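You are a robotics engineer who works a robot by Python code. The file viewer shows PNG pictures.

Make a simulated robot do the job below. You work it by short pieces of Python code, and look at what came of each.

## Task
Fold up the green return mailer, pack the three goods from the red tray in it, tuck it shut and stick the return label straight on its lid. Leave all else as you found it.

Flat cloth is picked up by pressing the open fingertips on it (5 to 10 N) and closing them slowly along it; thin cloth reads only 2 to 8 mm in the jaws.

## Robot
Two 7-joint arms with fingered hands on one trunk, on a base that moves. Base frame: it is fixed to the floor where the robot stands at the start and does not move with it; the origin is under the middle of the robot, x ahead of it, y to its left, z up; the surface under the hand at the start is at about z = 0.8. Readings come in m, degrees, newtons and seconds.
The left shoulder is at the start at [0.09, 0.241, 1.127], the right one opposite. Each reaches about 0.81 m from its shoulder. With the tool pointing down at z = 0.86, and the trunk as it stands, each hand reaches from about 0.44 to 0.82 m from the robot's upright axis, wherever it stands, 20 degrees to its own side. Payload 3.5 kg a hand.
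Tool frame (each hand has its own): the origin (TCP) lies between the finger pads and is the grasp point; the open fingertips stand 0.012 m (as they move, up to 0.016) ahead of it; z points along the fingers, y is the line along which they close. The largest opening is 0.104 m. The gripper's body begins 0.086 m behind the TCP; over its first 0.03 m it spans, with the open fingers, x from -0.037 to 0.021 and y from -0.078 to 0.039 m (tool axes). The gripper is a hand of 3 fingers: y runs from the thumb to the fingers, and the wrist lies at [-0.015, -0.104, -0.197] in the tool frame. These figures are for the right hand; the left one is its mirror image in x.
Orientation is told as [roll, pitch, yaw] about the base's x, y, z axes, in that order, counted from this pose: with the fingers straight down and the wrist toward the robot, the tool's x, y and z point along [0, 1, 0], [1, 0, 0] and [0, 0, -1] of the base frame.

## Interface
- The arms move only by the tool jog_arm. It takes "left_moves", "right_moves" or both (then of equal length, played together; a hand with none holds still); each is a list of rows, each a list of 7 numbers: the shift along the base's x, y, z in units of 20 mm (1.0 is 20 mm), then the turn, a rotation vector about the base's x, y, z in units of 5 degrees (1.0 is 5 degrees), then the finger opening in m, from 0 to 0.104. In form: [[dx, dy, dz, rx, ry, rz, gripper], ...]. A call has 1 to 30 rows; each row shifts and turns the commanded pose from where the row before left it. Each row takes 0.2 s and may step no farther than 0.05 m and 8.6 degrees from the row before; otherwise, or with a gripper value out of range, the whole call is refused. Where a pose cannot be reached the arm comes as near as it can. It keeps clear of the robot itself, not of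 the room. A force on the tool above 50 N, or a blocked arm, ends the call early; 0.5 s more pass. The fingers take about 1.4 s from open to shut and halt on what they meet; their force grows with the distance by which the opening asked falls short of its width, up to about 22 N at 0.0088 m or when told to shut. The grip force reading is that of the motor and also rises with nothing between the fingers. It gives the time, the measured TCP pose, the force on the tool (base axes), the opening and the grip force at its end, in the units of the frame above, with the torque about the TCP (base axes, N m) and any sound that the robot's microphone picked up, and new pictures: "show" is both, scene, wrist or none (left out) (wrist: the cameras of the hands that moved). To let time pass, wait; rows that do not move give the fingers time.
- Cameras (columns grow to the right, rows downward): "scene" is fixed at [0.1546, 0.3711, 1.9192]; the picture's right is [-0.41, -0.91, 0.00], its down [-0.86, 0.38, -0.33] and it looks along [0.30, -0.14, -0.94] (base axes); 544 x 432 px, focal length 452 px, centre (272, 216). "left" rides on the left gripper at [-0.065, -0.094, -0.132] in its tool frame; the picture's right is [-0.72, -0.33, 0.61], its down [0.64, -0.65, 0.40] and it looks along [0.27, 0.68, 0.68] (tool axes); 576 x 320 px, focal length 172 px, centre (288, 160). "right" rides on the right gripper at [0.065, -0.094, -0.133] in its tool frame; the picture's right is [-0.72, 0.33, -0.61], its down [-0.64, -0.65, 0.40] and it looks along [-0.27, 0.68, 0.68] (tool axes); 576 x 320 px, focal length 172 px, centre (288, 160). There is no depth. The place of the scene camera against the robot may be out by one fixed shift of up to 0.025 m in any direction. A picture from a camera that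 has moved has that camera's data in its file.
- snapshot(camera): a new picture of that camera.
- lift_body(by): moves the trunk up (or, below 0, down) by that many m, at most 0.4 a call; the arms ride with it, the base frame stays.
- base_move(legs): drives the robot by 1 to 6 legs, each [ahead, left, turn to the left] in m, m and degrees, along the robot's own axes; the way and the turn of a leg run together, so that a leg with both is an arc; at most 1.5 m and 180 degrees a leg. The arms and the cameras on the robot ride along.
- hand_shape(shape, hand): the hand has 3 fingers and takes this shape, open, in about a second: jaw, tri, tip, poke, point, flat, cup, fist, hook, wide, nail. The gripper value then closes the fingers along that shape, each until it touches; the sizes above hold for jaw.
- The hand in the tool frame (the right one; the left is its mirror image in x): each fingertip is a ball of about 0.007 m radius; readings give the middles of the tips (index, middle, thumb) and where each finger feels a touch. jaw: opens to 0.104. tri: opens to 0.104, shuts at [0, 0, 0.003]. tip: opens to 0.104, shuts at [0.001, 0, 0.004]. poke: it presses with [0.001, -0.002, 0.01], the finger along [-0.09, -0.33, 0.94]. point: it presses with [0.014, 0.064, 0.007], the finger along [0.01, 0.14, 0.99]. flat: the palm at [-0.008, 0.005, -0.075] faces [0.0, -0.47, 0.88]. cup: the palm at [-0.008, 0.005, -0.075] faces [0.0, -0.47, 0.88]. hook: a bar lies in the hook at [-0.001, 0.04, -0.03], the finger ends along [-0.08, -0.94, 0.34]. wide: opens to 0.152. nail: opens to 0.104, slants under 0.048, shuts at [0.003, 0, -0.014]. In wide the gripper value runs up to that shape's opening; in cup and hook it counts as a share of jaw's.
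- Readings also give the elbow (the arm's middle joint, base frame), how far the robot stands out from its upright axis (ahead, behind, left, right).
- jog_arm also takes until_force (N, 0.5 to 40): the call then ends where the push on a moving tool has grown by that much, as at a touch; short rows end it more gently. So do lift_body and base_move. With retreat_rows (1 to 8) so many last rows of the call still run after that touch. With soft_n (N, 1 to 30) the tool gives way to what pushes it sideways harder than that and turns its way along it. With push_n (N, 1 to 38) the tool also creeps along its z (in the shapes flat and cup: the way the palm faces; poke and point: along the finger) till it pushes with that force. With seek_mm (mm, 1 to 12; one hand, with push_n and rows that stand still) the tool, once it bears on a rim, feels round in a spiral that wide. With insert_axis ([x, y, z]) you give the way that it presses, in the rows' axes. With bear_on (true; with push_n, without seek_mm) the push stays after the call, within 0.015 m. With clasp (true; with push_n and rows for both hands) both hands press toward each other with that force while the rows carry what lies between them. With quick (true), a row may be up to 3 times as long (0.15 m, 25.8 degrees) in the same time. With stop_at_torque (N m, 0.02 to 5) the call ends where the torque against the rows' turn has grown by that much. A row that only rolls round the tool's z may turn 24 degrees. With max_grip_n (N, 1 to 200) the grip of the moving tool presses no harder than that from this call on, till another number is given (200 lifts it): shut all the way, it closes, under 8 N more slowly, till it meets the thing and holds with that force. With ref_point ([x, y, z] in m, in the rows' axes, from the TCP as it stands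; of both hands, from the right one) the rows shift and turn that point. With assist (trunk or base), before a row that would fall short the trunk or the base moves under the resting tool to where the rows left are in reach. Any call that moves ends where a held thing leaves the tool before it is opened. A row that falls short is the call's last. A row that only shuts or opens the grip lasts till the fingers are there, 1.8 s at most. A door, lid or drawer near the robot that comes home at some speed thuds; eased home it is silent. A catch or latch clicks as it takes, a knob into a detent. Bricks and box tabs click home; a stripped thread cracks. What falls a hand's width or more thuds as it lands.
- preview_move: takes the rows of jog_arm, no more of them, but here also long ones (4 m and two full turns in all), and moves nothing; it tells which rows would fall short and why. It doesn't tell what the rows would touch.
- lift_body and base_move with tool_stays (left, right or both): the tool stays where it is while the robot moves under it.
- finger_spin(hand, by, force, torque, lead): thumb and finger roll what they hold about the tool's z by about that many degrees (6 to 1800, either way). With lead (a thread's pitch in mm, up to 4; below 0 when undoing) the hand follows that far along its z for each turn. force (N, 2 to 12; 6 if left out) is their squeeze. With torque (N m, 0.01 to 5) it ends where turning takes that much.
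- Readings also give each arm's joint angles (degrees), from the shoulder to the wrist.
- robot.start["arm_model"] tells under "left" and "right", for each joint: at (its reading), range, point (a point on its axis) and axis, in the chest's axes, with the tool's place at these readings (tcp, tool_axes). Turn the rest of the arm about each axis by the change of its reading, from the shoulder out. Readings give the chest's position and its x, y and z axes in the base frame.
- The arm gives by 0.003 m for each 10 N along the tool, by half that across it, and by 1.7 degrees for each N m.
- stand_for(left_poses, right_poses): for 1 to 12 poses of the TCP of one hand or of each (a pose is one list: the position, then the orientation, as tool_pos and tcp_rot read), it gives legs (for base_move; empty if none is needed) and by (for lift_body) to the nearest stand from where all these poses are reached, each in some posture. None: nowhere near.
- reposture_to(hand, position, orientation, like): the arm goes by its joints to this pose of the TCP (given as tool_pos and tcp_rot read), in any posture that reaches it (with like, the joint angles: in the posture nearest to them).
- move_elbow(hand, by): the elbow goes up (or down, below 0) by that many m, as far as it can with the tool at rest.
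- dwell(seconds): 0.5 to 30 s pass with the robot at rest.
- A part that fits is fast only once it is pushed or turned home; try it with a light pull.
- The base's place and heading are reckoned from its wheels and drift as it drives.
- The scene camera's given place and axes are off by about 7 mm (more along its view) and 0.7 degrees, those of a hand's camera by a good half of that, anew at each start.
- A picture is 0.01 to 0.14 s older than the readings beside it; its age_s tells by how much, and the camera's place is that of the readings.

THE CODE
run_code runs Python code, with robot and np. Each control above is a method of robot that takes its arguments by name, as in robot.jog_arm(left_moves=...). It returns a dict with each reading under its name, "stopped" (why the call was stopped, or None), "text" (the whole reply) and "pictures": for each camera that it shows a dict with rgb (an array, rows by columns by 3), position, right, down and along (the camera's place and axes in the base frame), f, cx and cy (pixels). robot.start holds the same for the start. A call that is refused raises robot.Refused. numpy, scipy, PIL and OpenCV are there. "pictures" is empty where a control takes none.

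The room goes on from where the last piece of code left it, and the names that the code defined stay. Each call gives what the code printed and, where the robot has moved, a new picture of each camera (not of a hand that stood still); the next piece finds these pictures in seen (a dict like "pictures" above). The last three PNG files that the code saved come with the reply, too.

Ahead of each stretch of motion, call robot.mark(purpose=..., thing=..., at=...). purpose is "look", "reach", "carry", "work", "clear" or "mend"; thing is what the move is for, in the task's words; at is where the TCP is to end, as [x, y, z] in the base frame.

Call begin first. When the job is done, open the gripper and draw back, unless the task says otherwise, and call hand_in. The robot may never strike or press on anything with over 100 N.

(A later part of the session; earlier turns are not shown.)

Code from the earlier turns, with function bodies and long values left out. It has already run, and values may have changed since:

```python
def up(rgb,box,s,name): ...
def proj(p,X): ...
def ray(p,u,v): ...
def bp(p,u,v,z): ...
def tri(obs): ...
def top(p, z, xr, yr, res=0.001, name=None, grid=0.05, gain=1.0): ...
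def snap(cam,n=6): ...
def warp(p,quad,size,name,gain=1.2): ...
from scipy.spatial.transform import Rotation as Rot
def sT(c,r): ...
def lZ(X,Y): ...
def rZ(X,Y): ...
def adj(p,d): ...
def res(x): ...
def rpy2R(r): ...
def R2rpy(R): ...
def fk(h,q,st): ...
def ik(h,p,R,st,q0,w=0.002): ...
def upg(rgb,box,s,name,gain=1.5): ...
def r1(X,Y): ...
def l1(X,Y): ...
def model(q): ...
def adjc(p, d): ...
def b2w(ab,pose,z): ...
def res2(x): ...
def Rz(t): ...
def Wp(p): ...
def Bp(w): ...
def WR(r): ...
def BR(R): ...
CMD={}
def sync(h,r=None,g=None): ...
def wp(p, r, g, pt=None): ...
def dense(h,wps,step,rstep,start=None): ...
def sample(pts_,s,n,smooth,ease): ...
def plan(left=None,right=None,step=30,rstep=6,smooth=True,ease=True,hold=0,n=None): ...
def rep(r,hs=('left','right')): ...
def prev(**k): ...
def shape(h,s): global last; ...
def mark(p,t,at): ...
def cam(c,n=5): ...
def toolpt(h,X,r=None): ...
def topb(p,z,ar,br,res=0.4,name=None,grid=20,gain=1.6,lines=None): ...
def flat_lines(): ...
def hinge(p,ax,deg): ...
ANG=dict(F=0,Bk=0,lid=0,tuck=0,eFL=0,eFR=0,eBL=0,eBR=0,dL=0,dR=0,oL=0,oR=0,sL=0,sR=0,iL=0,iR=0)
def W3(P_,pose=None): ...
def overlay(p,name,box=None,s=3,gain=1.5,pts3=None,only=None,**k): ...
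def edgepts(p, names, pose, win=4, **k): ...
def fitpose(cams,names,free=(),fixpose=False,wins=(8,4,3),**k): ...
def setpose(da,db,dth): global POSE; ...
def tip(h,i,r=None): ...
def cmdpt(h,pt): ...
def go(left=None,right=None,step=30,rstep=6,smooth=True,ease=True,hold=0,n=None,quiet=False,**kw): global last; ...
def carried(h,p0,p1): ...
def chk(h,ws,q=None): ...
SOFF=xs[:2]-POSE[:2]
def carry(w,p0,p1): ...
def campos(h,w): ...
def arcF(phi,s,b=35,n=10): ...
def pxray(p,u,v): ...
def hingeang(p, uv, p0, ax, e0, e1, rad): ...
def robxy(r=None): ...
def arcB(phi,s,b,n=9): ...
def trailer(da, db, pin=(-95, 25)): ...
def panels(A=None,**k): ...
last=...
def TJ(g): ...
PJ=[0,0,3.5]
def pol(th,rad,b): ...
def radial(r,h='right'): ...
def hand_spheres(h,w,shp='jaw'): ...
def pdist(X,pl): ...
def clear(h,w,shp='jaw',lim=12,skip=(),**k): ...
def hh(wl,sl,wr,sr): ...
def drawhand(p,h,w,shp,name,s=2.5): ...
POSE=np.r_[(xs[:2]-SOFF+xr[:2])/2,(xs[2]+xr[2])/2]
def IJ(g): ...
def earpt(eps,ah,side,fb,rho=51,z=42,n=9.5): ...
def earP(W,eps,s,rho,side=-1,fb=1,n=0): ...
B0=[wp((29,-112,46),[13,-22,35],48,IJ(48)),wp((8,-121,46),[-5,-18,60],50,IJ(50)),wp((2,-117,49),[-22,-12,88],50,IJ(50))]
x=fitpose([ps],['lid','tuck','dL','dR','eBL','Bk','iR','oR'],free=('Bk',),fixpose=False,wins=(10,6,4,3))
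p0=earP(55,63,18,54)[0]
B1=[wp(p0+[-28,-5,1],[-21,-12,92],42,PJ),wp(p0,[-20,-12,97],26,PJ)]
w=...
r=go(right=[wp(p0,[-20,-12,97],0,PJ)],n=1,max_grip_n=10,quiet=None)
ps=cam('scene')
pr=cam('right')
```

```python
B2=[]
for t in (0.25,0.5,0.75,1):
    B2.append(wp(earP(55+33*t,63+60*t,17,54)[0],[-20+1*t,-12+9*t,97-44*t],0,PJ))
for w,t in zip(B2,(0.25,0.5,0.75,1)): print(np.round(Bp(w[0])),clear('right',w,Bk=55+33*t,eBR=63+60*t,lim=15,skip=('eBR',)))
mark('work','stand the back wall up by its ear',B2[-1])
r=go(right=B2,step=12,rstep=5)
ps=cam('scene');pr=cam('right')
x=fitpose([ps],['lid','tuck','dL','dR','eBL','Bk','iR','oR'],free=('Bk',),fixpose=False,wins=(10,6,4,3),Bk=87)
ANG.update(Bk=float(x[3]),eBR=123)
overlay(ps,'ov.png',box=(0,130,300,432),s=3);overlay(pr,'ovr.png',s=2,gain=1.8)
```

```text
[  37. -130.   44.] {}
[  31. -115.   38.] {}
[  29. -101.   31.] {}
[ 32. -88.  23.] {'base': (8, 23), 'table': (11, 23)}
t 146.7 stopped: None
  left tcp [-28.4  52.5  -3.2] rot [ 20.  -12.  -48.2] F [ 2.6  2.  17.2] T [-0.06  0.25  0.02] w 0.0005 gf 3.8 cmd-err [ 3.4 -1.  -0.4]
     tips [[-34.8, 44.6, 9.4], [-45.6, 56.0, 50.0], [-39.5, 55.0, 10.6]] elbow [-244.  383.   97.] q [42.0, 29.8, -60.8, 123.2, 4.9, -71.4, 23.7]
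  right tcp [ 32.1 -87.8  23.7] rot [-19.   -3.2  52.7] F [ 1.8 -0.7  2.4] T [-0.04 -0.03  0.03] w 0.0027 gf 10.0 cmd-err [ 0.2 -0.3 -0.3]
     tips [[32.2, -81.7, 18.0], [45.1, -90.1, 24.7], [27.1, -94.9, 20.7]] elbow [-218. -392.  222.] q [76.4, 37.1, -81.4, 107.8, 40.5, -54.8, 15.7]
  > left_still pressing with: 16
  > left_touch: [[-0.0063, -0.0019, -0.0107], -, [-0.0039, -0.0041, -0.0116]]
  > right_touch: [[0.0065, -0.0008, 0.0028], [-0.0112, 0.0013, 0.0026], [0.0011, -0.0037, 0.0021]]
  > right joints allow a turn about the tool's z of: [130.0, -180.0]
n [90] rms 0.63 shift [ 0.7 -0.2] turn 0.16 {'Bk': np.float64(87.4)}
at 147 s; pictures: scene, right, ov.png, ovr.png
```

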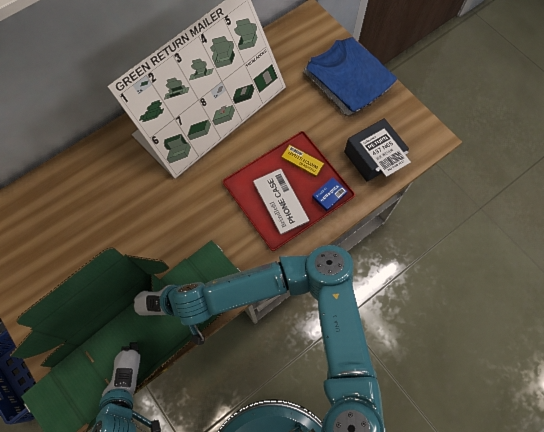

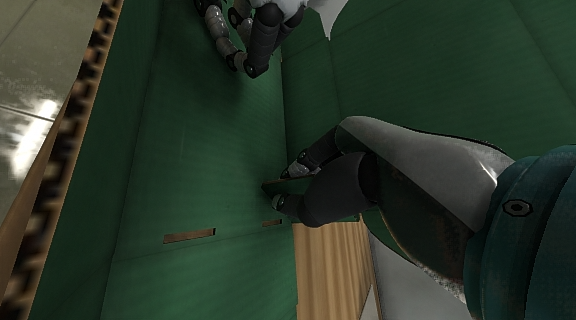

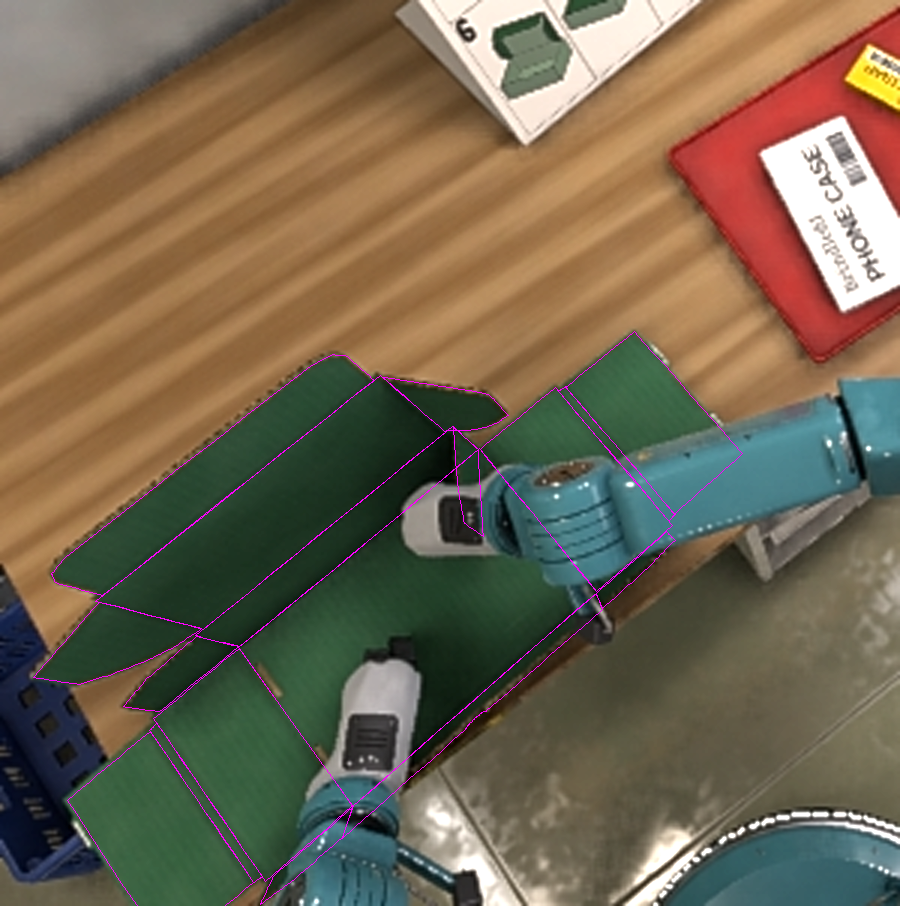

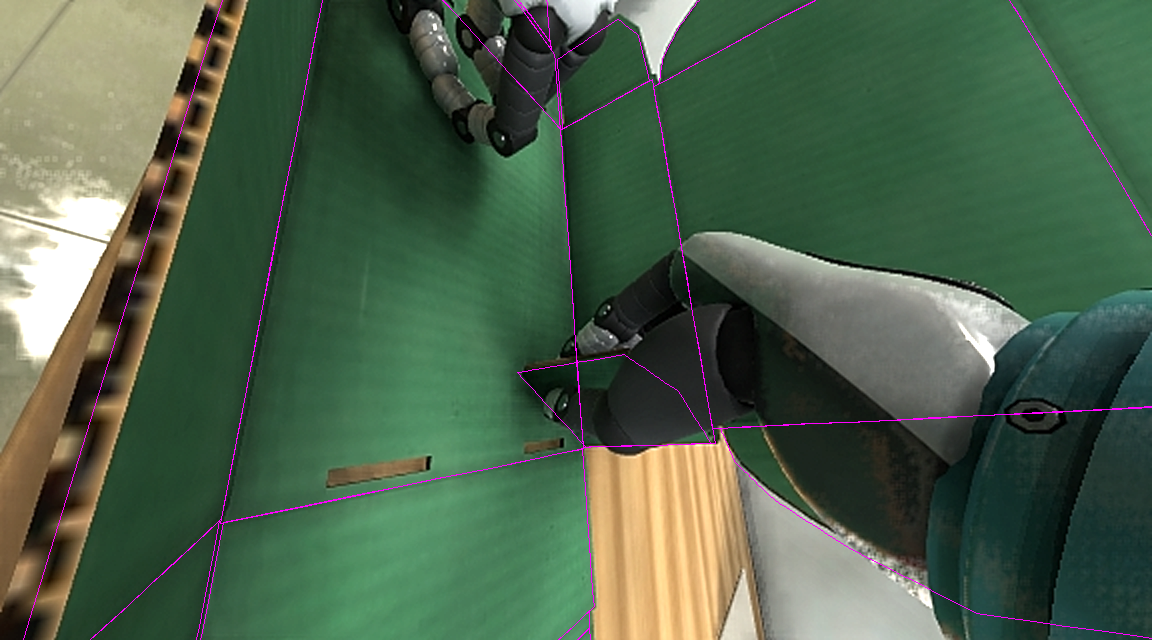

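```python
w=[CMD['right'][0]+np.array([0,0,-0.009]),CMD['right'][1],0.0]
mark('work','hold the mailer base down',w)
r=go(right=[w],step=4,quiet=None)
r=go(right=[CMD['right']],n=4,push_n=22,bear_on=True)
ps=cam('scene')
x=fitpose([ps],['lid','tuck','dL','dR','eBL','Bk','iR','oR'],free=('Bk',),fixpose=False,wins=(6,4,3),Bk=90)
ANG.update(Bk=float(x[3]))
```

```text
t 147.6 stopped: None
  right tcp [ 32.2 -87.   19.1] rot [-19.1  -3.2  52.7] F [-1.3 -1.7  8.4] T [-0.02 -0.    0.03] w 0.0021 gf 10.0 cmd-err [ 0.1 -1.1 -4.7]
     tips [[31.0, -81.2, 14.0], [45.1, -89.3, 20.1], [27.2, -94.1, 16.1]] elbow [-219. -389.  218.] q [75.6, 36.8, -81.5, 107.3, 39.6, -54.1, 15.8]
  > left_still pressing with: 16
  > left_touch: [[-0.0056, -0.0007, -0.0116], -, [-0.0037, -0.004, -0.0118]]
  > right_touch: [[0.0059, -0.0008, 0.0029], [-0.0109, -0.0002, 0.0031], [0.0004, -0.0035, 0.0025]]
  > right joints allow a turn about the tool's z of: [130.0, -180.0]
t 148.6 stopped: None
  left tcp [-28.7  52.5  -3.1] rot [ 20.  -12.2 -48.1] F [ 5.5  0.5 17.5] T [-0.04  0.22  0.03] w 0.0 gf 3.9 cmd-err [ 3.6 -1.1 -0.5]
     tips [[-34.0, 44.5, 10.5], [-46.0, 56.3, 50.0], [-39.8, 55.1, 10.6]] elbow [-245.  382.   98.] q [41.9, 29.8, -60.8, 122.9, 4.7, -71.2, 23.7]
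  right tcp [ 33.3 -85.   15.1] rot [-19.2  -3.8  52.9] F [-6.9 -0.7 20.4] T [ 0.05  0.13 -0.08] w 0.0026 gf 10.4 cmd-err [0. 0. 0.]
     tips [[31.3, -81.0, 10.1], [44.7, -87.5, 16.4], [27.9, -92.8, 11.4]] elbow [-221. -388.  217.] q [75.1, 36.7, -81.4, 106.5, 39.3, -53.1, 15.5]
  > left_mean force: [4.41, 1.47, 18.21]
  > left_still pressing with: 16
  > left_touch: [[-0.0061, -0.0009, -0.011], -, [-0.0038, -0.0041, -0.0123]]
  > right_mean force: [-5.11, -2.15, 16.57]
  > right_still pressing with: 22
  > right_touch: [[0.0086, 0.0011, 0.0071], [-0.0107, -0.0009, 0.0025], [0.0016, -0.0056, 0.0038]]
  > right joints allow a turn about the tool's z of: [130.0, -180.0]
n [87] rms 0.79 shift [ 1.2 -0.4] turn 0.10 {'Bk': np.float64(92.5)}
at 149 s; pictures: scene, right
```

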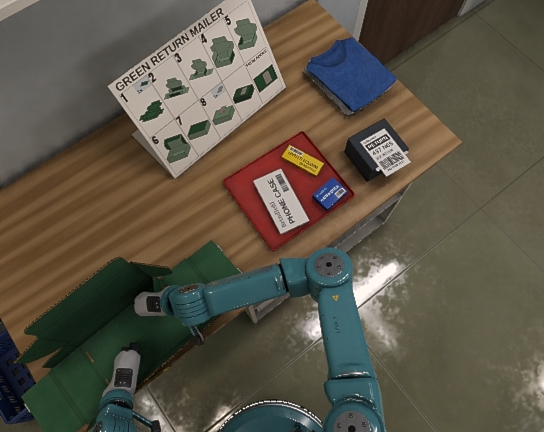

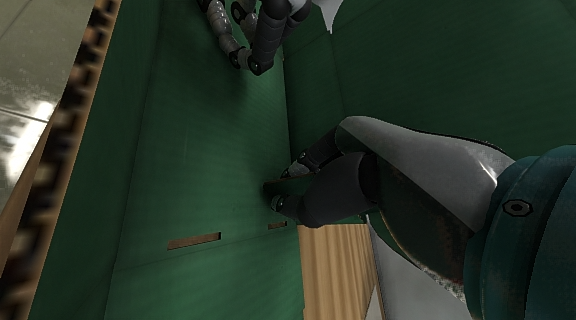

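```python
setpose(0.7,-0.2,0.1)
def IJL(g): return [-6,g/2+7.5,3.5]
C0=[wp((-28,55,25),[18,-12,-48],0),wp((-42,125,108),[-8,-12,-32],0)]
g=46
C1=[wp((-110,172,80),[-12,-14,-26],g,TJ(g)),wp((-107,171,42),[-12,-14,-25],g,TJ(g))]
EP=(0,25,50,75,100,128)
C2=[wp(earpt(e,93,1,-1),[-10+10*i/5,-14+2*i/5,-25-42*i/5],g,TJ(g)) for i,e in enumerate(EP)]
chk('left',C0+C1+C2)
print(clear('left',C0[0],'nail'),clear('left',C0[1],'nail'),clear('left',[C0[1][0],C0[1][1],0.104]))
for w in C1: print(clear('left',w))
for w,e in zip(C2,EP): print(e,np.round(earpt(e,93,1,-1)),clear('left',w,eFL=e),hh(w,'jaw',CMD['right'],'jaw'))
g=24
C3=[wp((-33,128,44),[-4,-12,-55],46,TJ(46)),wp((-10,168,52),[-18,-10,-35],34,TJ(34)),wp((70,205,70),[-32,-6,-14],40,IJL(40)),wp((97,190,60),[-34,-4,-10],40,IJL(40)),wp((94,170,40),[-34,-4,-10],34,IJL(34))]
C4=[wp(earpt(e,77,1,1,z=40),[-34+14*i/5,-5-8*i/5,-10-6*i/5],g,IJL(g)) for i,e in enumerate(EP)]
chk('left',C3+C4)
for w in C3: print(clear('left',w,eFL=63))
for w,e in zip(C4,EP): print(e,np.round(earpt(e,77,1,1)),clear('left',w,eFL=63,eBL=e),hh(w,'jaw',CMD['right'],'jaw'))
```

```text
left [-28.  55.  25.] [ 18. -12. -48.] q [ 45.  30. -58. 125.  11. -74.  23.] err 0.0 elbow [-237.  385.  108.] wrist [-158.  129.  191.]
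left [-42. 125. 108.] [ -8. -12. -32.] q [ 43.  45. -35. 135.  44. -74.  36.] err 0.0 elbow [-256.  458.  149.] wrist [-140.  236.  275.]
left [-84. 160.  90.] [-12. -14. -26.] q [ 30.  61. -33. 144.  39. -60.  48.] err 1.7 elbow [-315.  517.  184.] wrist [-188.  276.  249.]
left [-81. 159.  52.] [-12. -14. -25.] q [ 24.  59. -35. 141.  30. -57.  48.] err 0.0 elbow [-329.  511.  167.] wrist [-190.  272.  211.]
left [-76. 157.  52.] [-10. -14. -25.] q [ 26.  57. -36. 141.  28. -60.  47.] err 0.0 elbow [-323.  504.  160.] wrist [-189.  264.  213.]
left [-56. 153.  52.] [ -8. -14. -33.] q [ 33.  56. -39. 134.  39. -55.  35.] err 0.0 elbow [-303.  501.  167.] wrist [-155.  269.  215.]
left [-38. 139.  52.] [ -6. -13. -42.] q [ 40.  53. -42. 128.  48. -54.  23.] err 0.0 elbow [-280.  489.  167.] wrist [-123.  263.  217.]
left [-27. 118.  52.] [ -4. -13. -50.] q [ 46.  49. -45. 122.  55. -55.  12.] err 0.0 elbow [-257.  472.  164.] wrist [-98. 248. 219.]
left [-26.  94.  51.] [ -2. -12. -59.] q [ 50.  45. -49. 118.  60. -56.   2.] err 0.0 elbow [-237.  453.  161.] wrist [-82. 228. 221.]
left [-36.  67.  51.] [  0. -12. -67.] q [ 53.  41. -51. 117.  63. -57.  -4.] err 0.0 elbow [-222.  436.  159.] wrist [-78. 205. 222.]
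{'F': (4, 35)} {} {}
{'eFL': (7, 43)}
{'eFL': (1, 40)}
0 [-102.  169.   42.] {'eFL': (-3, 40)} 178
25 [-80. 168.  42.] {'eFL': (-1, 40)} 164
50 [-60. 158.  42.] {'eFL': (1, 43)} 142
75 [-46. 140.  42.] {'eFL': (0, 43)} 117
100 [-41. 118.  42.] {'eFL': (-1, 43)} 90
128 [-47.  94.  42.] {'eFL': (-2, 43)} 68
left [-16. 104.  53.] [ -4. -12. -55.] q [ 46.  43. -42. 117.  60. -60.   2.] err 0.0 elbow [-245.  447.  148.] wrist [-74. 238. 223.]
left [ 10. 155.  59.] [-18. -10. -35.] q [ 42.  48. -33. 113.  66. -58.  14.] err 0.0 elbow [-265.  470.  155.] wrist [-57. 294. 221.]
left [ 45. 218.  67.] [-32.  -6. -14.] q [ 36.  52. -24. 106.  72. -53.  25.] err 0.0 elbow [-287.  489.  162.] wrist [-43. 361. 214.]
left [ 71. 202.  58.] [-34.  -4. -10.] q [ 41.  47. -28. 101.  67. -54.  30.] err 0.0 elbow [-265.  468.  152.] wrist [-21. 342. 205.]
left [ 71. 181.  38.] [-34.  -4. -10.] q [ 40.  44. -30. 100.  63. -52.  31.] err 0.0 elbow [-263.  455.  140.] wrist [-21. 322. 185.]
left [ 69. 179.  38.] [-34.  -5. -10.] q [ 39.  44. -30. 101.  62. -51.  32.] err 0.0 elbow [-267.  456.  139.] wrist [-26. 321. 183.]
left [ 46. 179.  38.] [-31.  -7. -11.] q [ 35.  46. -29. 108.  58. -51.  35.] err 0.0 elbow [-282.  467.  139.] wrist [-51. 315. 185.]
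left [ 27. 169.  37.] [-28.  -8. -12.] q [ 33.  47. -29. 114.  51. -52.  38.] err 0.0 elbow [-292.  469.  135.] wrist [-74. 301. 187.]
left [ 13. 152.  37.] [-26. -10. -14.] q [ 31.  45. -30. 118.  44. -54.  41.] err 0.0 elbow [-294.  462.  126.] wrist [-92. 279. 188.]
left [  8. 130.  37.] [-23. -11. -15.] q [ 32.  41. -33. 120.  37. -58.  43.] err 0.0 elbow [-289.  447.  115.] wrist [-101.  252.  189.]
left [ 14. 106.  37.] [-20. -13. -16.] q [ 35.  37. -36. 120.  31. -60.  43.] err 0.0 elbow [-276.  425.  106.] wrist [-100.  224.  189.]
{'eFL': (-6, 39)}
{}
{'eBL': (10, 23)}
{}
{'eBL': (9, 23)}
0 [ 86. 169.  42.] {'eBL': (1, 23)} 211
25 [ 64. 168.  42.] {'eBL': (1, 23)} 206
50 [ 44. 158.  42.] {'eBL': (1, 23)} 193
75 [ 30. 140.  42.] {'eFL': (4, 43), 'eBL': (1, 23)} 175
100 [ 25. 118.  42.] {'eFL': (-6, 38), 'eBL': (0, 23)} 154
128 [31. 94. 42.] {'eFL': (-1, 36), 'eBL': (-4, 20)} 129
at 149 s; pictures: none, as the robot has not moved
```

```python
g=46
C1=[wp((-110,173,82),[-14,-12,-38],g,TJ(g)),wp((-109,171,42),[-12,-13,-34],g,TJ(g))]
C2=[wp(earpt(e,93,1,-1),[-10+10*i/5,-14+2*i/5,-33-34*i/5],g,TJ(g)) for i,e in enumerate(EP)]
chk('left',C1+C2[:2]);print([clear('left',w) for w in C1])
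mark('reach','front left ear of the mailer',C1[-1])
r=go(left=C0,step=28,rstep=7,quiet=True);print(r['stopped'],r['right_contact_force'])
shape('left','jaw')
print(CMD['left'][2])
r=go(left=C1,step=22,rstep=7)
pl=cam('left');overlay(pl,'ovl.png',s=2,gain=1.8)
```

```text
left [-87. 156.  91.] [-14. -12. -38.] q [ 27.  56. -23. 138.  59. -61.  25.] err 0.0 elbow [-317.  505.  165.] wrist [-159.  292.  253.]
left [-85. 155.  52.] [-12. -13. -34.] q [ 20.  53. -25. 138.  45. -58.  28.] err 0.0 elbow [-338.  497.  143.] wrist [-173.  282.  213.]
left [-78. 154.  52.] [-10. -14. -33.] q [ 20.  51. -25. 138.  40. -59.  29.] err 0.0 elbow [-337.  490.  136.] wrist [-175.  275.  213.]
left [-58. 150.  52.] [ -8. -14. -40.] q [ 27.  51. -28. 132.  49. -58.  19.] err 0.0 elbow [-314.  485.  140.] wrist [-143.  277.  215.]
[{'eFL': (9, 43)}, {'eFL': (2, 40)}]
None [-7.0, -3.4, 20.9]
left jaw [[-0.0048, 0.0535, 0.0038], [0.0106, 0.0506, 0.0035], [-0.0001, -0.0567, 0.0034]] None
0.104
t 153.6 stopped: None
  left tcp [-87.7 156.1  41.8] rot [-11.8 -12.4 -34.9] F [-0.5 -0.7  0.2] T [-0.01  0.    0.01] w 0.0458 gf 0.0 cmd-err [ 3.1 -0.8  9.9]
     tips [[-68.4, 134.7, 45.4], [-58.2, 147.4, 42.3], [-111.6, 172.2, 32.3]] elbow [-336.  504.  156.] q [20.6, 56.4, -28.5, 137.4, 44.2, -54.0, 29.2]
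  right tcp [ 32.9 -84.7  15. ] rot [-19.1  -3.7  52.8] F [-8.2 -1.7 21.1] T [ 0.02  0.1  -0.04] w 0.0026 gf 9.5 cmd-err [-0.4 -0.2  0.1]
     tips [[30.9, -80.6, 10.0], [44.2, -87.2, 16.2], [27.4, -92.4, 11.3]] elbow [-220. -386.  217.] q [75.1, 36.6, -81.5, 106.5, 39.3, -53.2, 15.5]
  > right_still pressing with: 22
  > right_touch: [[0.0079, 0.0, 0.007], [-0.0106, -0.0008, 0.0013], [0.002, -0.0069, 0.0049]]
  > left joints allow a turn about the tool's z of: [220.0, -30.0]
at 154 s; pictures: scene, left, ovl.png
```

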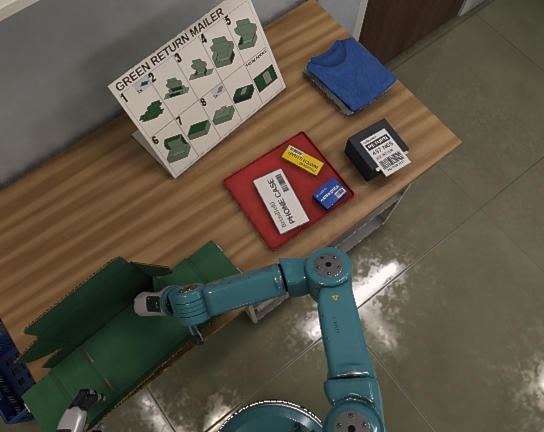

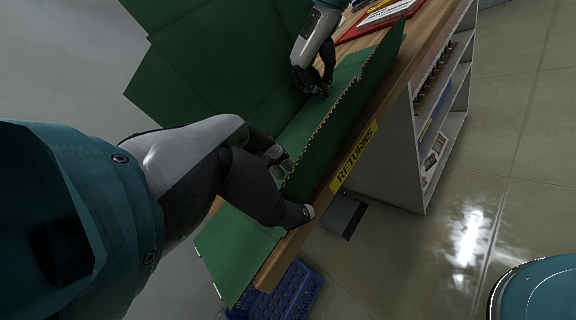

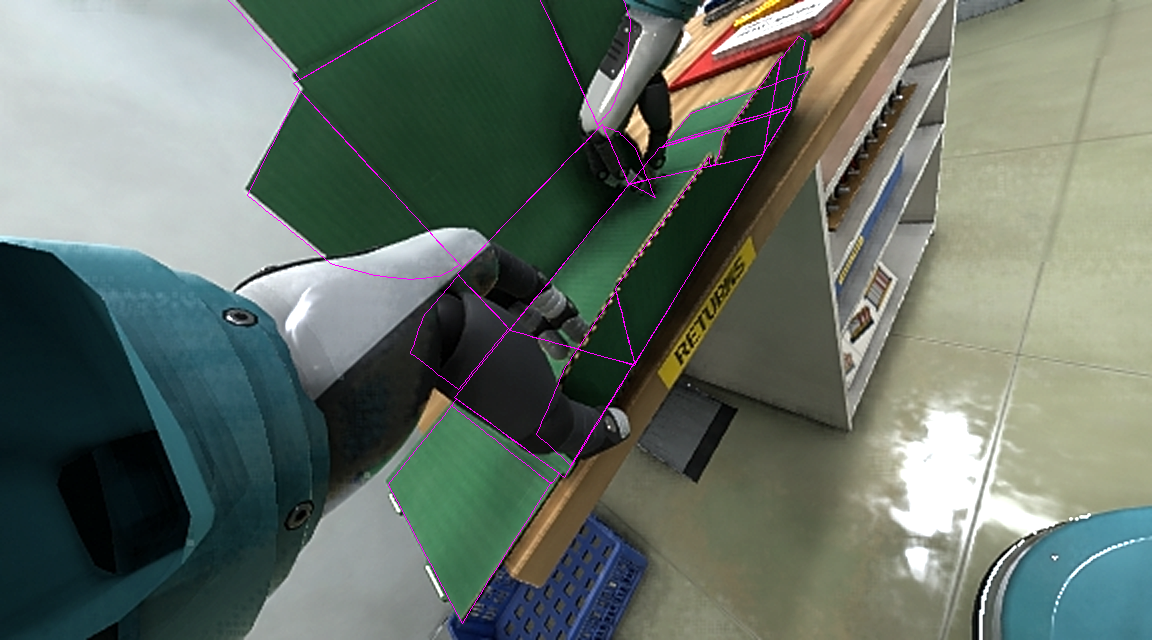

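```python
sync('left',last,0.046)
mark('work','fold the front left ear in',C2[-1])
r=go(left=C2,step=16,rstep=6)
pl=cam('left');overlay(pl,'ovl.png',s=2,gain=1.8,eFL=128)
ps=cam('scene');overlay(ps,'ov.png',box=(0,230,240,432),s=4,eFL=128)
```

```text
t 155.9 stopped: None
  left tcp [-37.1  67.2  51.1] rot [ -0.2 -11.7 -67.1] F [ 1.4  0.7 -0.5] T [-0.01  0.   -0.02] w 0.0452 gf 0.0 cmd-err [1.5 0.  0.2]
     tips [[-30.9, 37.1, 53.7], [-15.3, 44.5, 53.9], [-47.6, 93.8, 42.2]] elbow [-228.  426.  142.] q [48.6, 38.9, -45.9, 117.3, 61.8, -61.5, -6.5]
  right tcp [ 33.1 -84.7  15. ] rot [-19.1  -3.7  52.8] F [-6.8 -1.3 20.6] T [-0.    0.09 -0.05] w 0.0026 gf 9.8 cmd-err [-0.6 -0.2  0.1]
     tips [[31.1, -80.6, 10.0], [44.4, -87.2, 16.2], [27.6, -92.4, 11.3]] elbow [-220. -386.  217.] q [75.1, 36.6, -81.5, 106.4, 39.3, -53.2, 15.5]
  > left_touch: [-, -, [-0.0058, -0.027, 0.0051]]
  > right_still pressing with: 22
  > right_touch: [[0.008, -0.0005, 0.0064], [-0.0116, -0.0011, 0.0024], [0.0012, -0.0075, 0.005]]
  > left joints allow a turn about the tool's z of: [180.0, -90.0]
at 156 s; pictures: scene, left, ovl.png, ov.png
```

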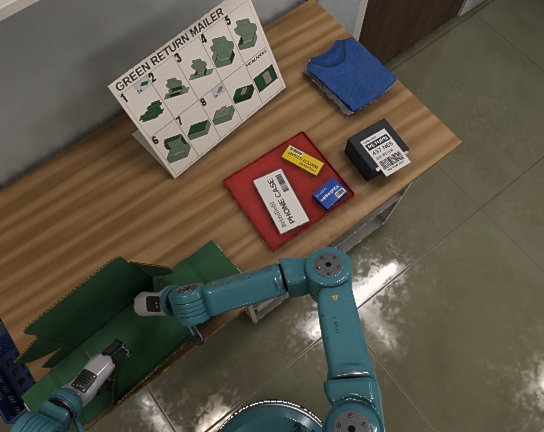

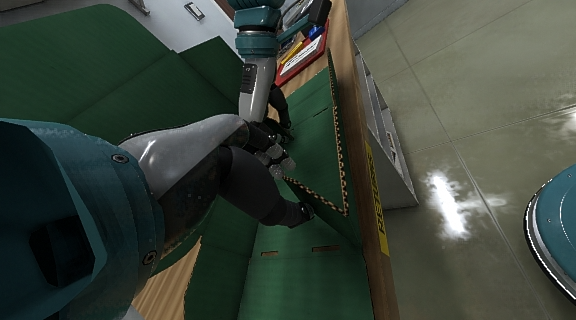

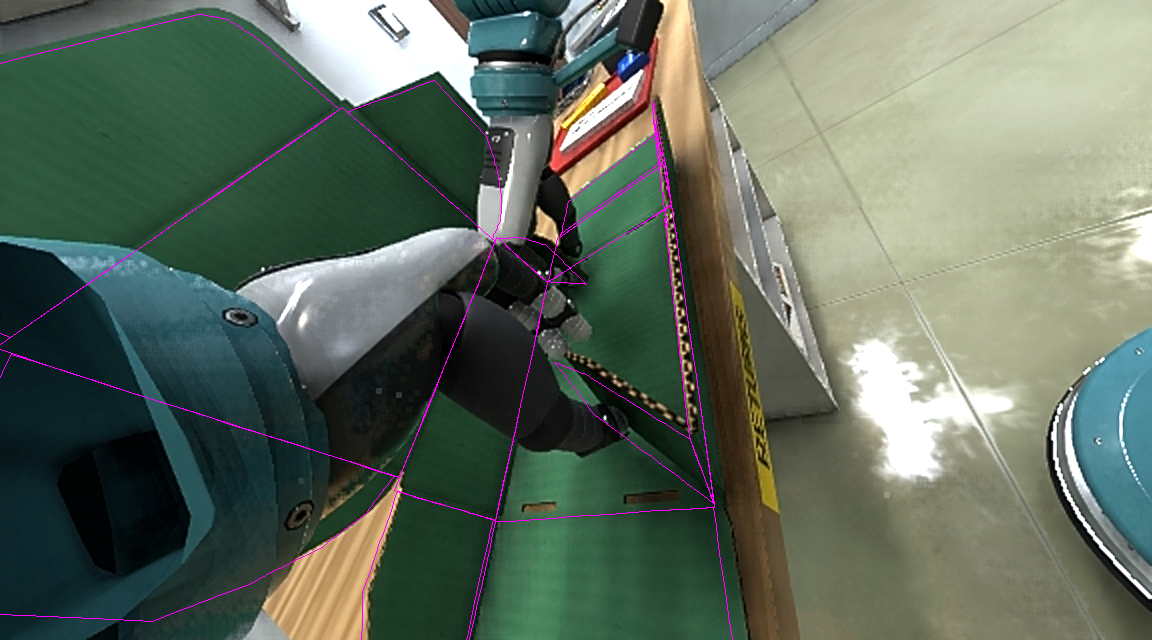

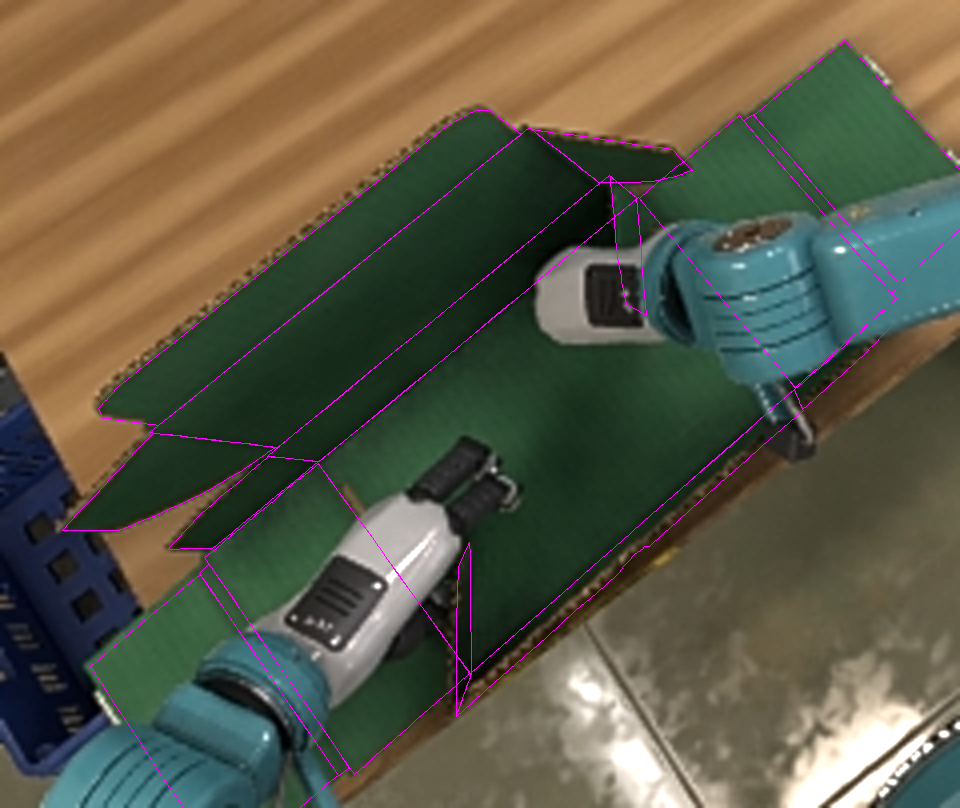

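```python
C3=[wp((-28,118,46),[-3,-11,-60],46,TJ(46)),wp((-4,152,56),[-14,-8,-44],38,TJ(38)),wp((66,211,72),[-32,-5,-16],38,IJL(38)),wp((97,200,64),[-34,-4,-10],38,IJL(38)),wp((95,171,40),[-34,-4,-10],32,IJL(32))]
g=24
C4=[wp(earpt(e,77,1,1,z=40),[-34+14*i/5,-4+4*i/5,-10+2*i/5],g,IJL(g)) for i,e in enumerate(EP)]
chk('left',C3+C4)
for w in C3: print(clear('left',w,eFL=63))
for w,e in zip(C4,EP): print(e,np.round(earpt(e,77,1,1)),clear('left',w,eFL=63,eBL=e),hh(w,'jaw',CMD['right'],'jaw'))
prev(left=C3+C4,step=30,rstep=7)
```

```text
left [-13.  93.  55.] [ -3. -11. -60.] q [ 49.  40. -43. 114.  63. -62.  -4.] err 0.0 elbow [-231.  435.  150.] wrist [-61. 227. 227.]
left [ 15. 135.  63.] [-14.  -8. -44.] q [ 49.  43. -38. 108.  68. -63.   6.] err 0.0 elbow [-236.  449.  158.] wrist [-35. 269. 234.]
left [ 43. 225.  69.] [-32.  -5. -16.] q [ 37.  53. -24. 105.  76. -55.  22.] err 0.0 elbow [-285.  492.  167.] wrist [-38. 370. 219.]
left [ 72. 211.  62.] [-34.  -4. -10.] q [ 40.  48. -27. 100.  69. -54.  28.] err 0.0 elbow [-267.  471.  155.] wrist [-20. 352. 209.]
left [ 73. 182.  38.] [-34.  -4. -10.] q [ 40.  43. -29.  99.  63. -53.  31.] err 0.0 elbow [-262.  453.  139.] wrist [-19. 323. 185.]
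left [ 69. 179.  38.] [-34.  -4. -10.] q [ 39.  43. -29. 101.  62. -53.  32.] err 0.0 elbow [-264.  454.  138.] wrist [-23. 320. 186.]
left [ 46. 178.  39.] [-31.  -3. -10.] q [ 37.  45. -29. 108.  57. -56.  38.] err 0.0 elbow [-275.  462.  139.] wrist [-46. 311. 194.]
left [ 26. 168.  39.] [-28.  -2.  -9.] q [ 36.  45. -30. 114.  50. -60.  44.] err 0.0 elbow [-279.  462.  136.] wrist [-67. 292. 201.]
left [ 12. 150.  40.] [-26.  -2.  -9.] q [ 37.  43. -32. 118.  44. -66.  49.] err 0.0 elbow [-273.  452.  129.] wrist [-81. 265. 208.]
left [  7. 128.  41.] [-23.  -1.  -8.] q [ 39.  39. -36. 119.  38. -72.  52.] err 0.0 elbow [-259.  432.  123.] wrist [-86. 233. 215.]
left [ 13. 104.  41.] [-20.   0.  -8.] q [ 44.  34. -40. 117.  34. -77.  55.] err 0.0 elbow [-237.  408.  122.] wrist [-79. 199. 221.]
{'eFL': (5, 38)}
{'lid': (11, 27), 'dL': (8, 27)}
{}
{}
{'eBL': (10, 23)}
0 [ 86. 169.  42.] {'eBL': (1, 23)} 211
25 [ 64. 168.  42.] {'eBL': (1, 23)} 206
50 [ 44. 158.  42.] {'eBL': (1, 23)} 193
75 [ 30. 140.  42.] {'eFL': (3, 43), 'eBL': (1, 23)} 175
100 [ 25. 118.  42.] {'eFL': (-2, 38), 'eBL': (0, 23)} 154
128 [31. 94. 42.] {'Bk': (11, 27), 'eBL': (-8, 18)} 129
15 rows: every row is in reach
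left fingertips at the last pose, as now bent (base frame): [[0.394, 0.726, 0.838], [0.392, 0.742, 0.833], [0.334, 0.721, 0.838]]
at 156 s; pictures: scene
```

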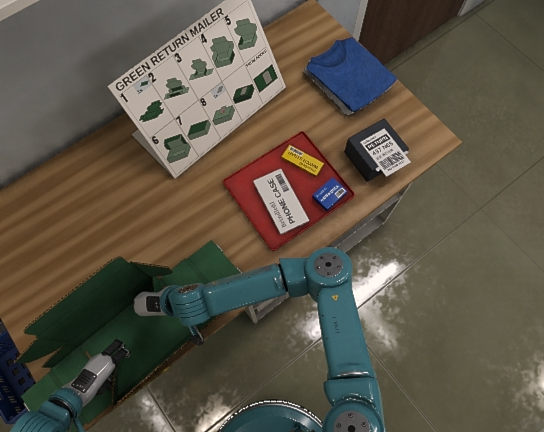

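```python
def poses(h,wps,**k):
    m,_=plan(**{h:wps},**k);p,R=CMD[h][0].copy(),CMD[h][1].copy();o=[]
    for q in m[h+'_moves']:
        q=np.array(q);p=p+q[:3]*0.02;R=Rot.from_rotvec(np.radians(q[3:6]*5)).as_matrix()@R;o.append([p.copy(),R.copy(),q[6]])
    return o
def sweep(h,wps,shp='jaw',lim=8,skip=(),step=8,**k):
    o={}
    for i,w in enumerate(poses(h,wps,step=step,rstep=3)):
        for n,(d,j) in clear(h,w,shp,lim,skip,**k).items():
            if n not in o or d<o[n][0]: o[n]=(d,j,np.round(Bp(w[0])).tolist())
    return o
C3[1]=wp((-8,162,56),[-16,-9,-42],38,TJ(38))
print(sweep('left',C3,eFL=63,skip=('eFL',)))
C4=[wp(earpt(e,77,1,1,z=40),[-34+12*i/5,-4-1*i/5,-10+2*i/5],g,IJL(g)) for i,e in enumerate((0,25,50,75,100,121))]
print(clear('left',C4[-1],eFL=63,eBL=128))
mark('reach','back left ear of the mailer',C3[-1])
r=go(left=C3,step=20,rstep=7,quiet=None)
if not r['stopped'] and np.linalg.norm(r['left_contact_force'])<3:
    mark('work','fold the back left ear in',C4[-1])
    r=go(left=C4,step=15)
pl=cam('left');overlay(pl,'ovl.png',s=2,gain=1.8,eFL=63,eBL=125)
ps=cam('scene');overlay(ps,'ov.png',box=(0,230,240,432),s=4,eFL=63,eBL=125)
```

```text
{'dL': (4, 27, [17.0, 158.0, 64.0])}
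{'eFL': (3, 36), 'eBL': (1, 18)}
t 159.1 stopped: None
  left tcp [ 71.2 183.5  35.8] rot [-34.3  -3.9 -10.1] F [-0.4 -0.8 -0.5] T [ 0.02 -0.01  0.01] w 0.0315 gf 0.1 cmd-err [ 2.  -1.6  2.1]
     tips [[91.4, 172.7, 37.8], [95.6, 185.8, 27.7], [50.0, 186.2, 31.9]] elbow [-262.  455.  143.] q [40.0, 44.3, -29.9, 99.7, 64.0, -51.8, 30.8]
  > right_still pressing with: 22
  > right_touch: [[0.0079, 0.0009, 0.0069], [-0.011, -0.0014, 0.0019], [0.0013, -0.007, 0.0043]]
  > left joints allow a turn about the tool's z of: [100.0, -160.0]
t 161.2 stopped: None
  left tcp [  9.2 110.5  40. ] rot [-22.   -4.9  -7.7] F [-1.5  2.8 -0.8] T [-0.04  0.    0.03] w 0.0235 gf 0.0 cmd-err [ 0.8 -1.1 -0.7]
     tips [[29.0, 100.1, 40.4], [30.4, 116.4, 33.5], [-11.3, 112.6, 35.2]] elbow [-259.  420.  111.] q [38.2, 36.3, -37.3, 120.8, 30.7, -70.8, 54.6]
  right tcp [ 37.5 -89.2  16.2] rot [-19.6  -3.6  52.5] F [-0.3 -5.5 22.2] T [-0.03  0.1  -0.05] w 0.0029 gf 9.8 cmd-err [-5.   4.3 -1.1]
     tips [[34.7, -85.8, 12.4], [48.5, -92.9, 18.3], [32.8, -100.2, 13.6]] elbow [-221. -388.  217.] q [75.2, 36.7, -81.4, 106.0, 39.1, -53.0, 15.2]
  > left_touch: [[-0.0128, 0.032, -0.0067], -, -]
  > right_still pressing with: 22
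  > right_touch: [[0.0082, -0.0017, 0.0072], [-0.0112, -0.0015, 0.0019], [-0.0002, -0.0089, 0.0053]]
  > left joints allow a turn about the tool's z of: [210.0, -120.0]
at 161 s; pictures: scene, right, left, ovl.png, ov.png
```

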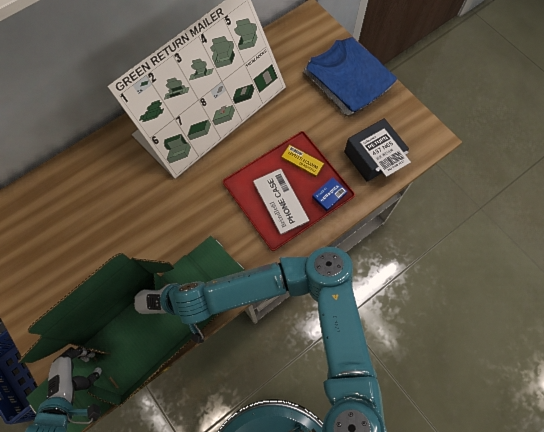

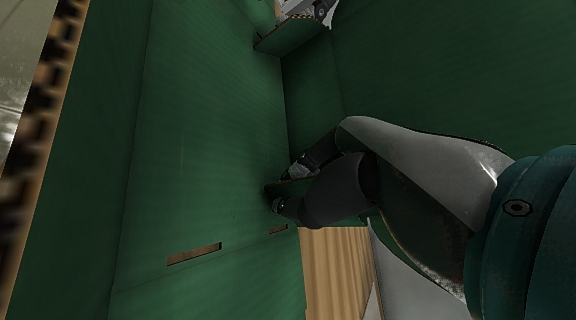

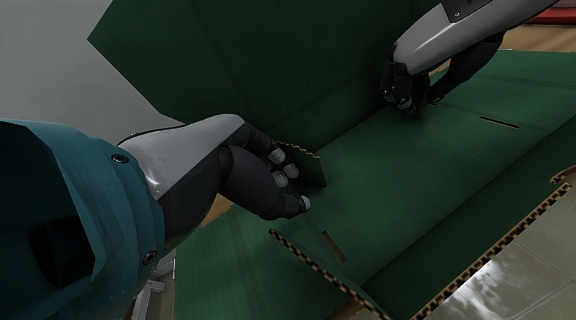

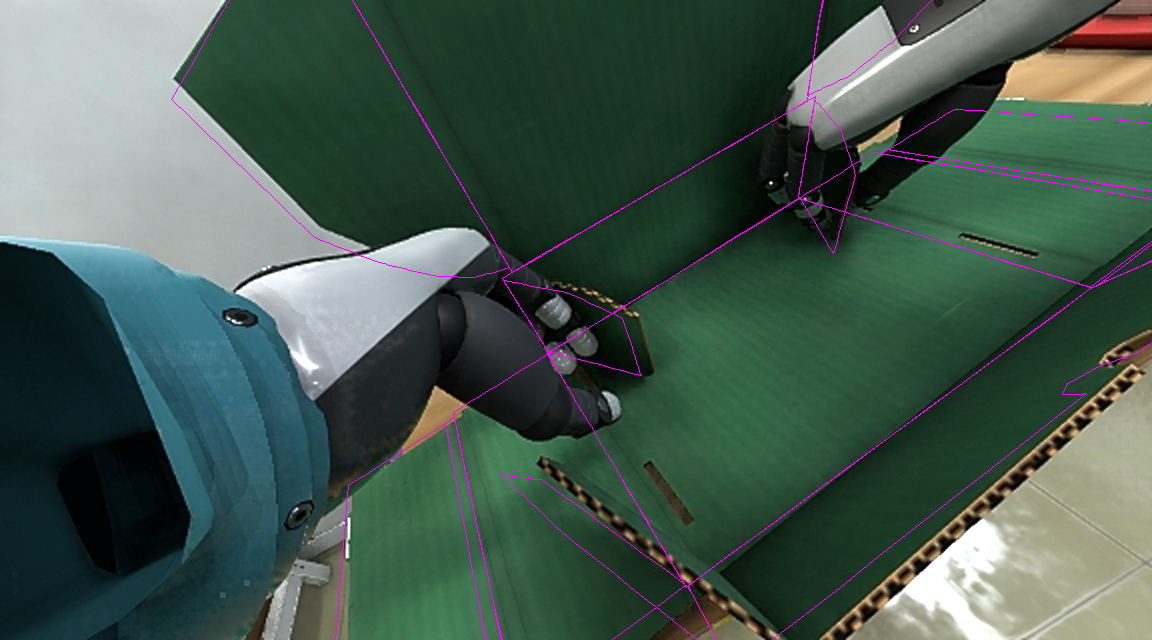

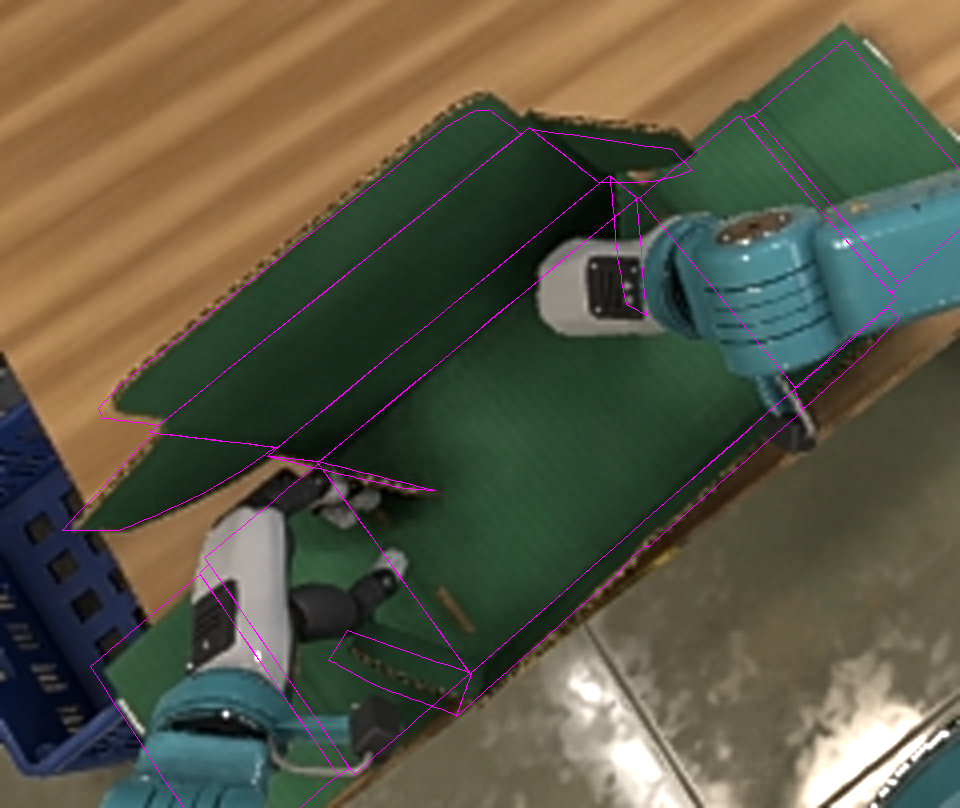

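```python
pr=cam('right')
x=fitpose([ps],['lid','tuck','dL','dR','Bk','iR','oR','iL','oL'],free=('Bk',),fixpose=False,wins=(10,6,4,3),eFL=66,eBL=125)
P1=POSE.copy();POSE=np.r_[x[:2]-SOFF,x[2]];ANG.update(Bk=float(x[3]),eFL=66,eBL=125)
overlay(pl,'ovl.png',s=2,gain=1.8);overlay(pr,'ovr.png',s=2,gain=1.8)
topb(pr,3,(-100,100),(-160,160),0.35,'tr.png',lines=flat_lines(),gain=2.2);
```

```text
n [100] rms 0.79 shift [ 1.1 -8.7] turn 1.93 {'Bk': np.float64(92.5)}
at 161 s; pictures: ovl.png, ovr.png, tr.png
```

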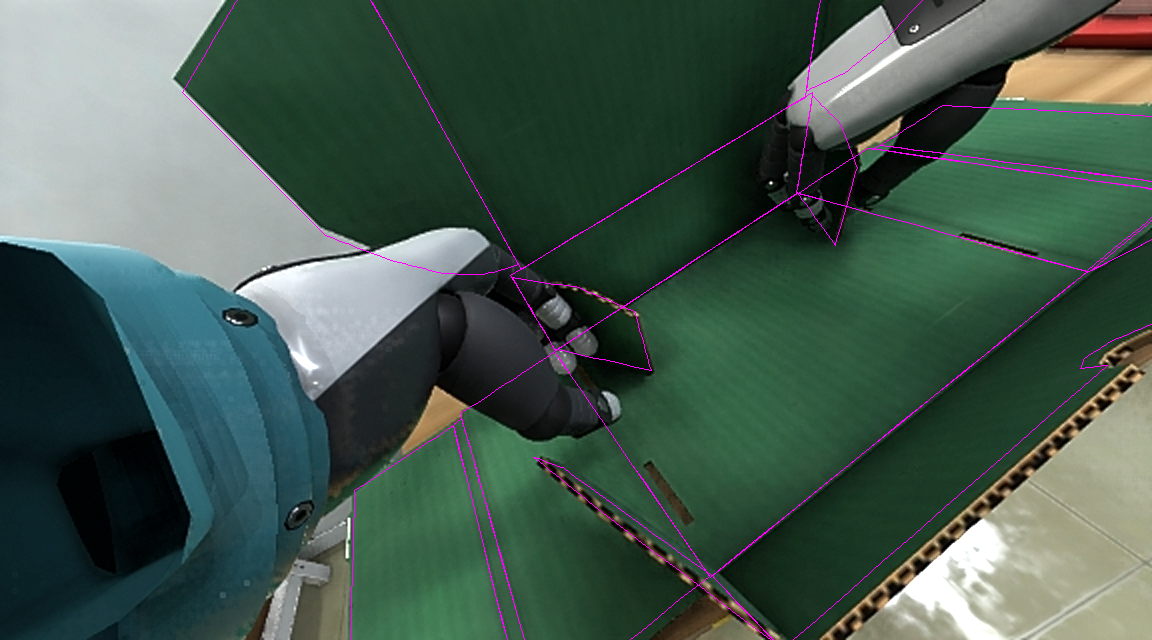

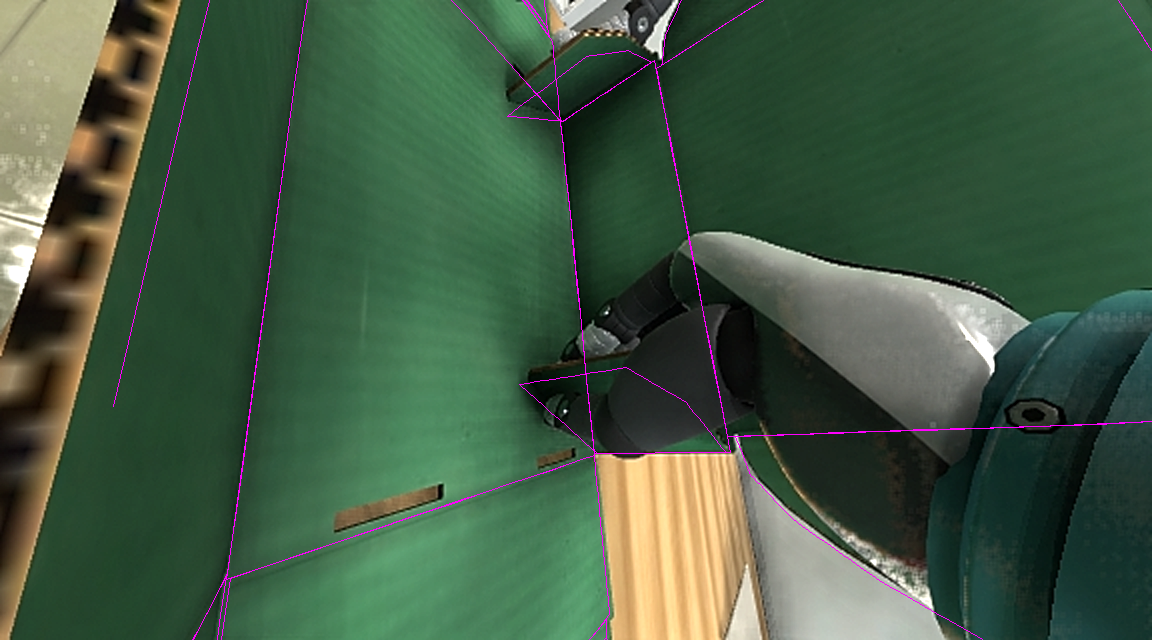

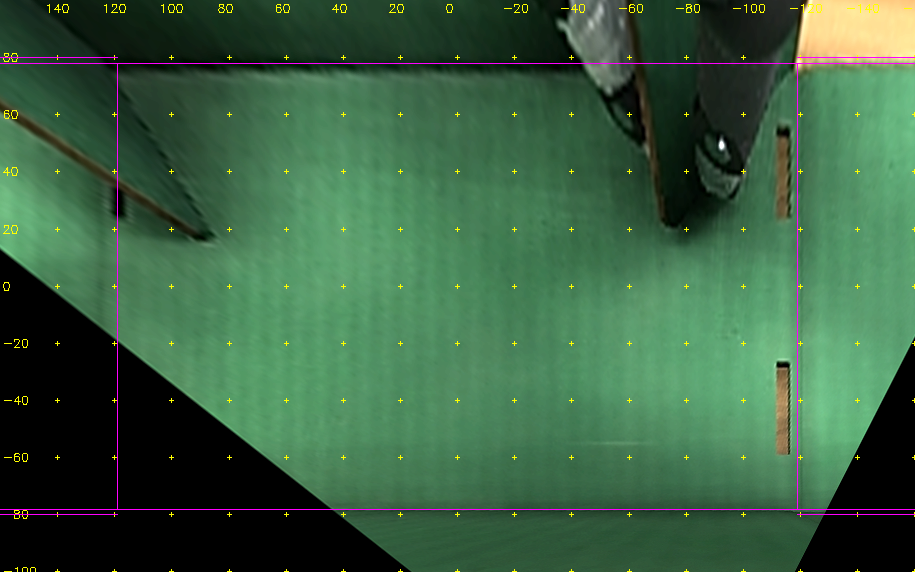

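```python
w=wp(earpt(80,77,1,1,z=41),[-26,-5,-9],24,IJL(24))
mark('clear','back left ear of the mailer',w)
r=go(left=[w],step=8)
pl=cam('left');pr=cam('right')
topb(pr,3,(-100,100),(-160,160),0.35,'tr.png',lines=flat_lines(),gain=2.2);
overlay(pl,'ovl.png',s=2,gain=1.8,eBL=90)
```

```text
t 162.5 stopped: None
  left tcp [ 10.7 148.   38.3] rot [-26.   -4.7  -9.3] F [-0.3  0.4  0.1] T [-0.02  0.01  0.  ] w 0.0233 gf 0.0 cmd-err [-0.4 -1.9  1.5]
     tips [[28.5, 137.4, 38.6], [32.0, 152.6, 31.1], [-9.1, 149.5, 33.6]] elbow [-268.  468.  120.] q [33.6, 42.5, -32.2, 121.3, 37.9, -63.5, 52.6]
  right tcp [ 32.7 -82.7  16.2] rot [-19.5  -3.7  50.6] F [-1.3 -5.  22.8] T [-0.06  0.07 -0.06] w 0.0029 gf 10.3 cmd-err [-4.8  4.4 -1.1]
     tips [[30.0, -79.3, 12.4], [43.6, -86.8, 18.3], [27.6, -93.6, 13.5]] elbow [-236. -373.  217.] q [75.1, 36.7, -81.4, 106.0, 39.1, -53.0, 15.3]
  > right_still pressing with: 22
  > right_touch: [[0.0082, -0.0012, 0.0065], [-0.011, -0.0019, 0.0019], [-0.0012, -0.0089, 0.0059]]
  > left joints allow a turn about the tool's z of: [210.0, -120.0]
at 162 s; pictures: scene, left, tr.png, ovl.png
```

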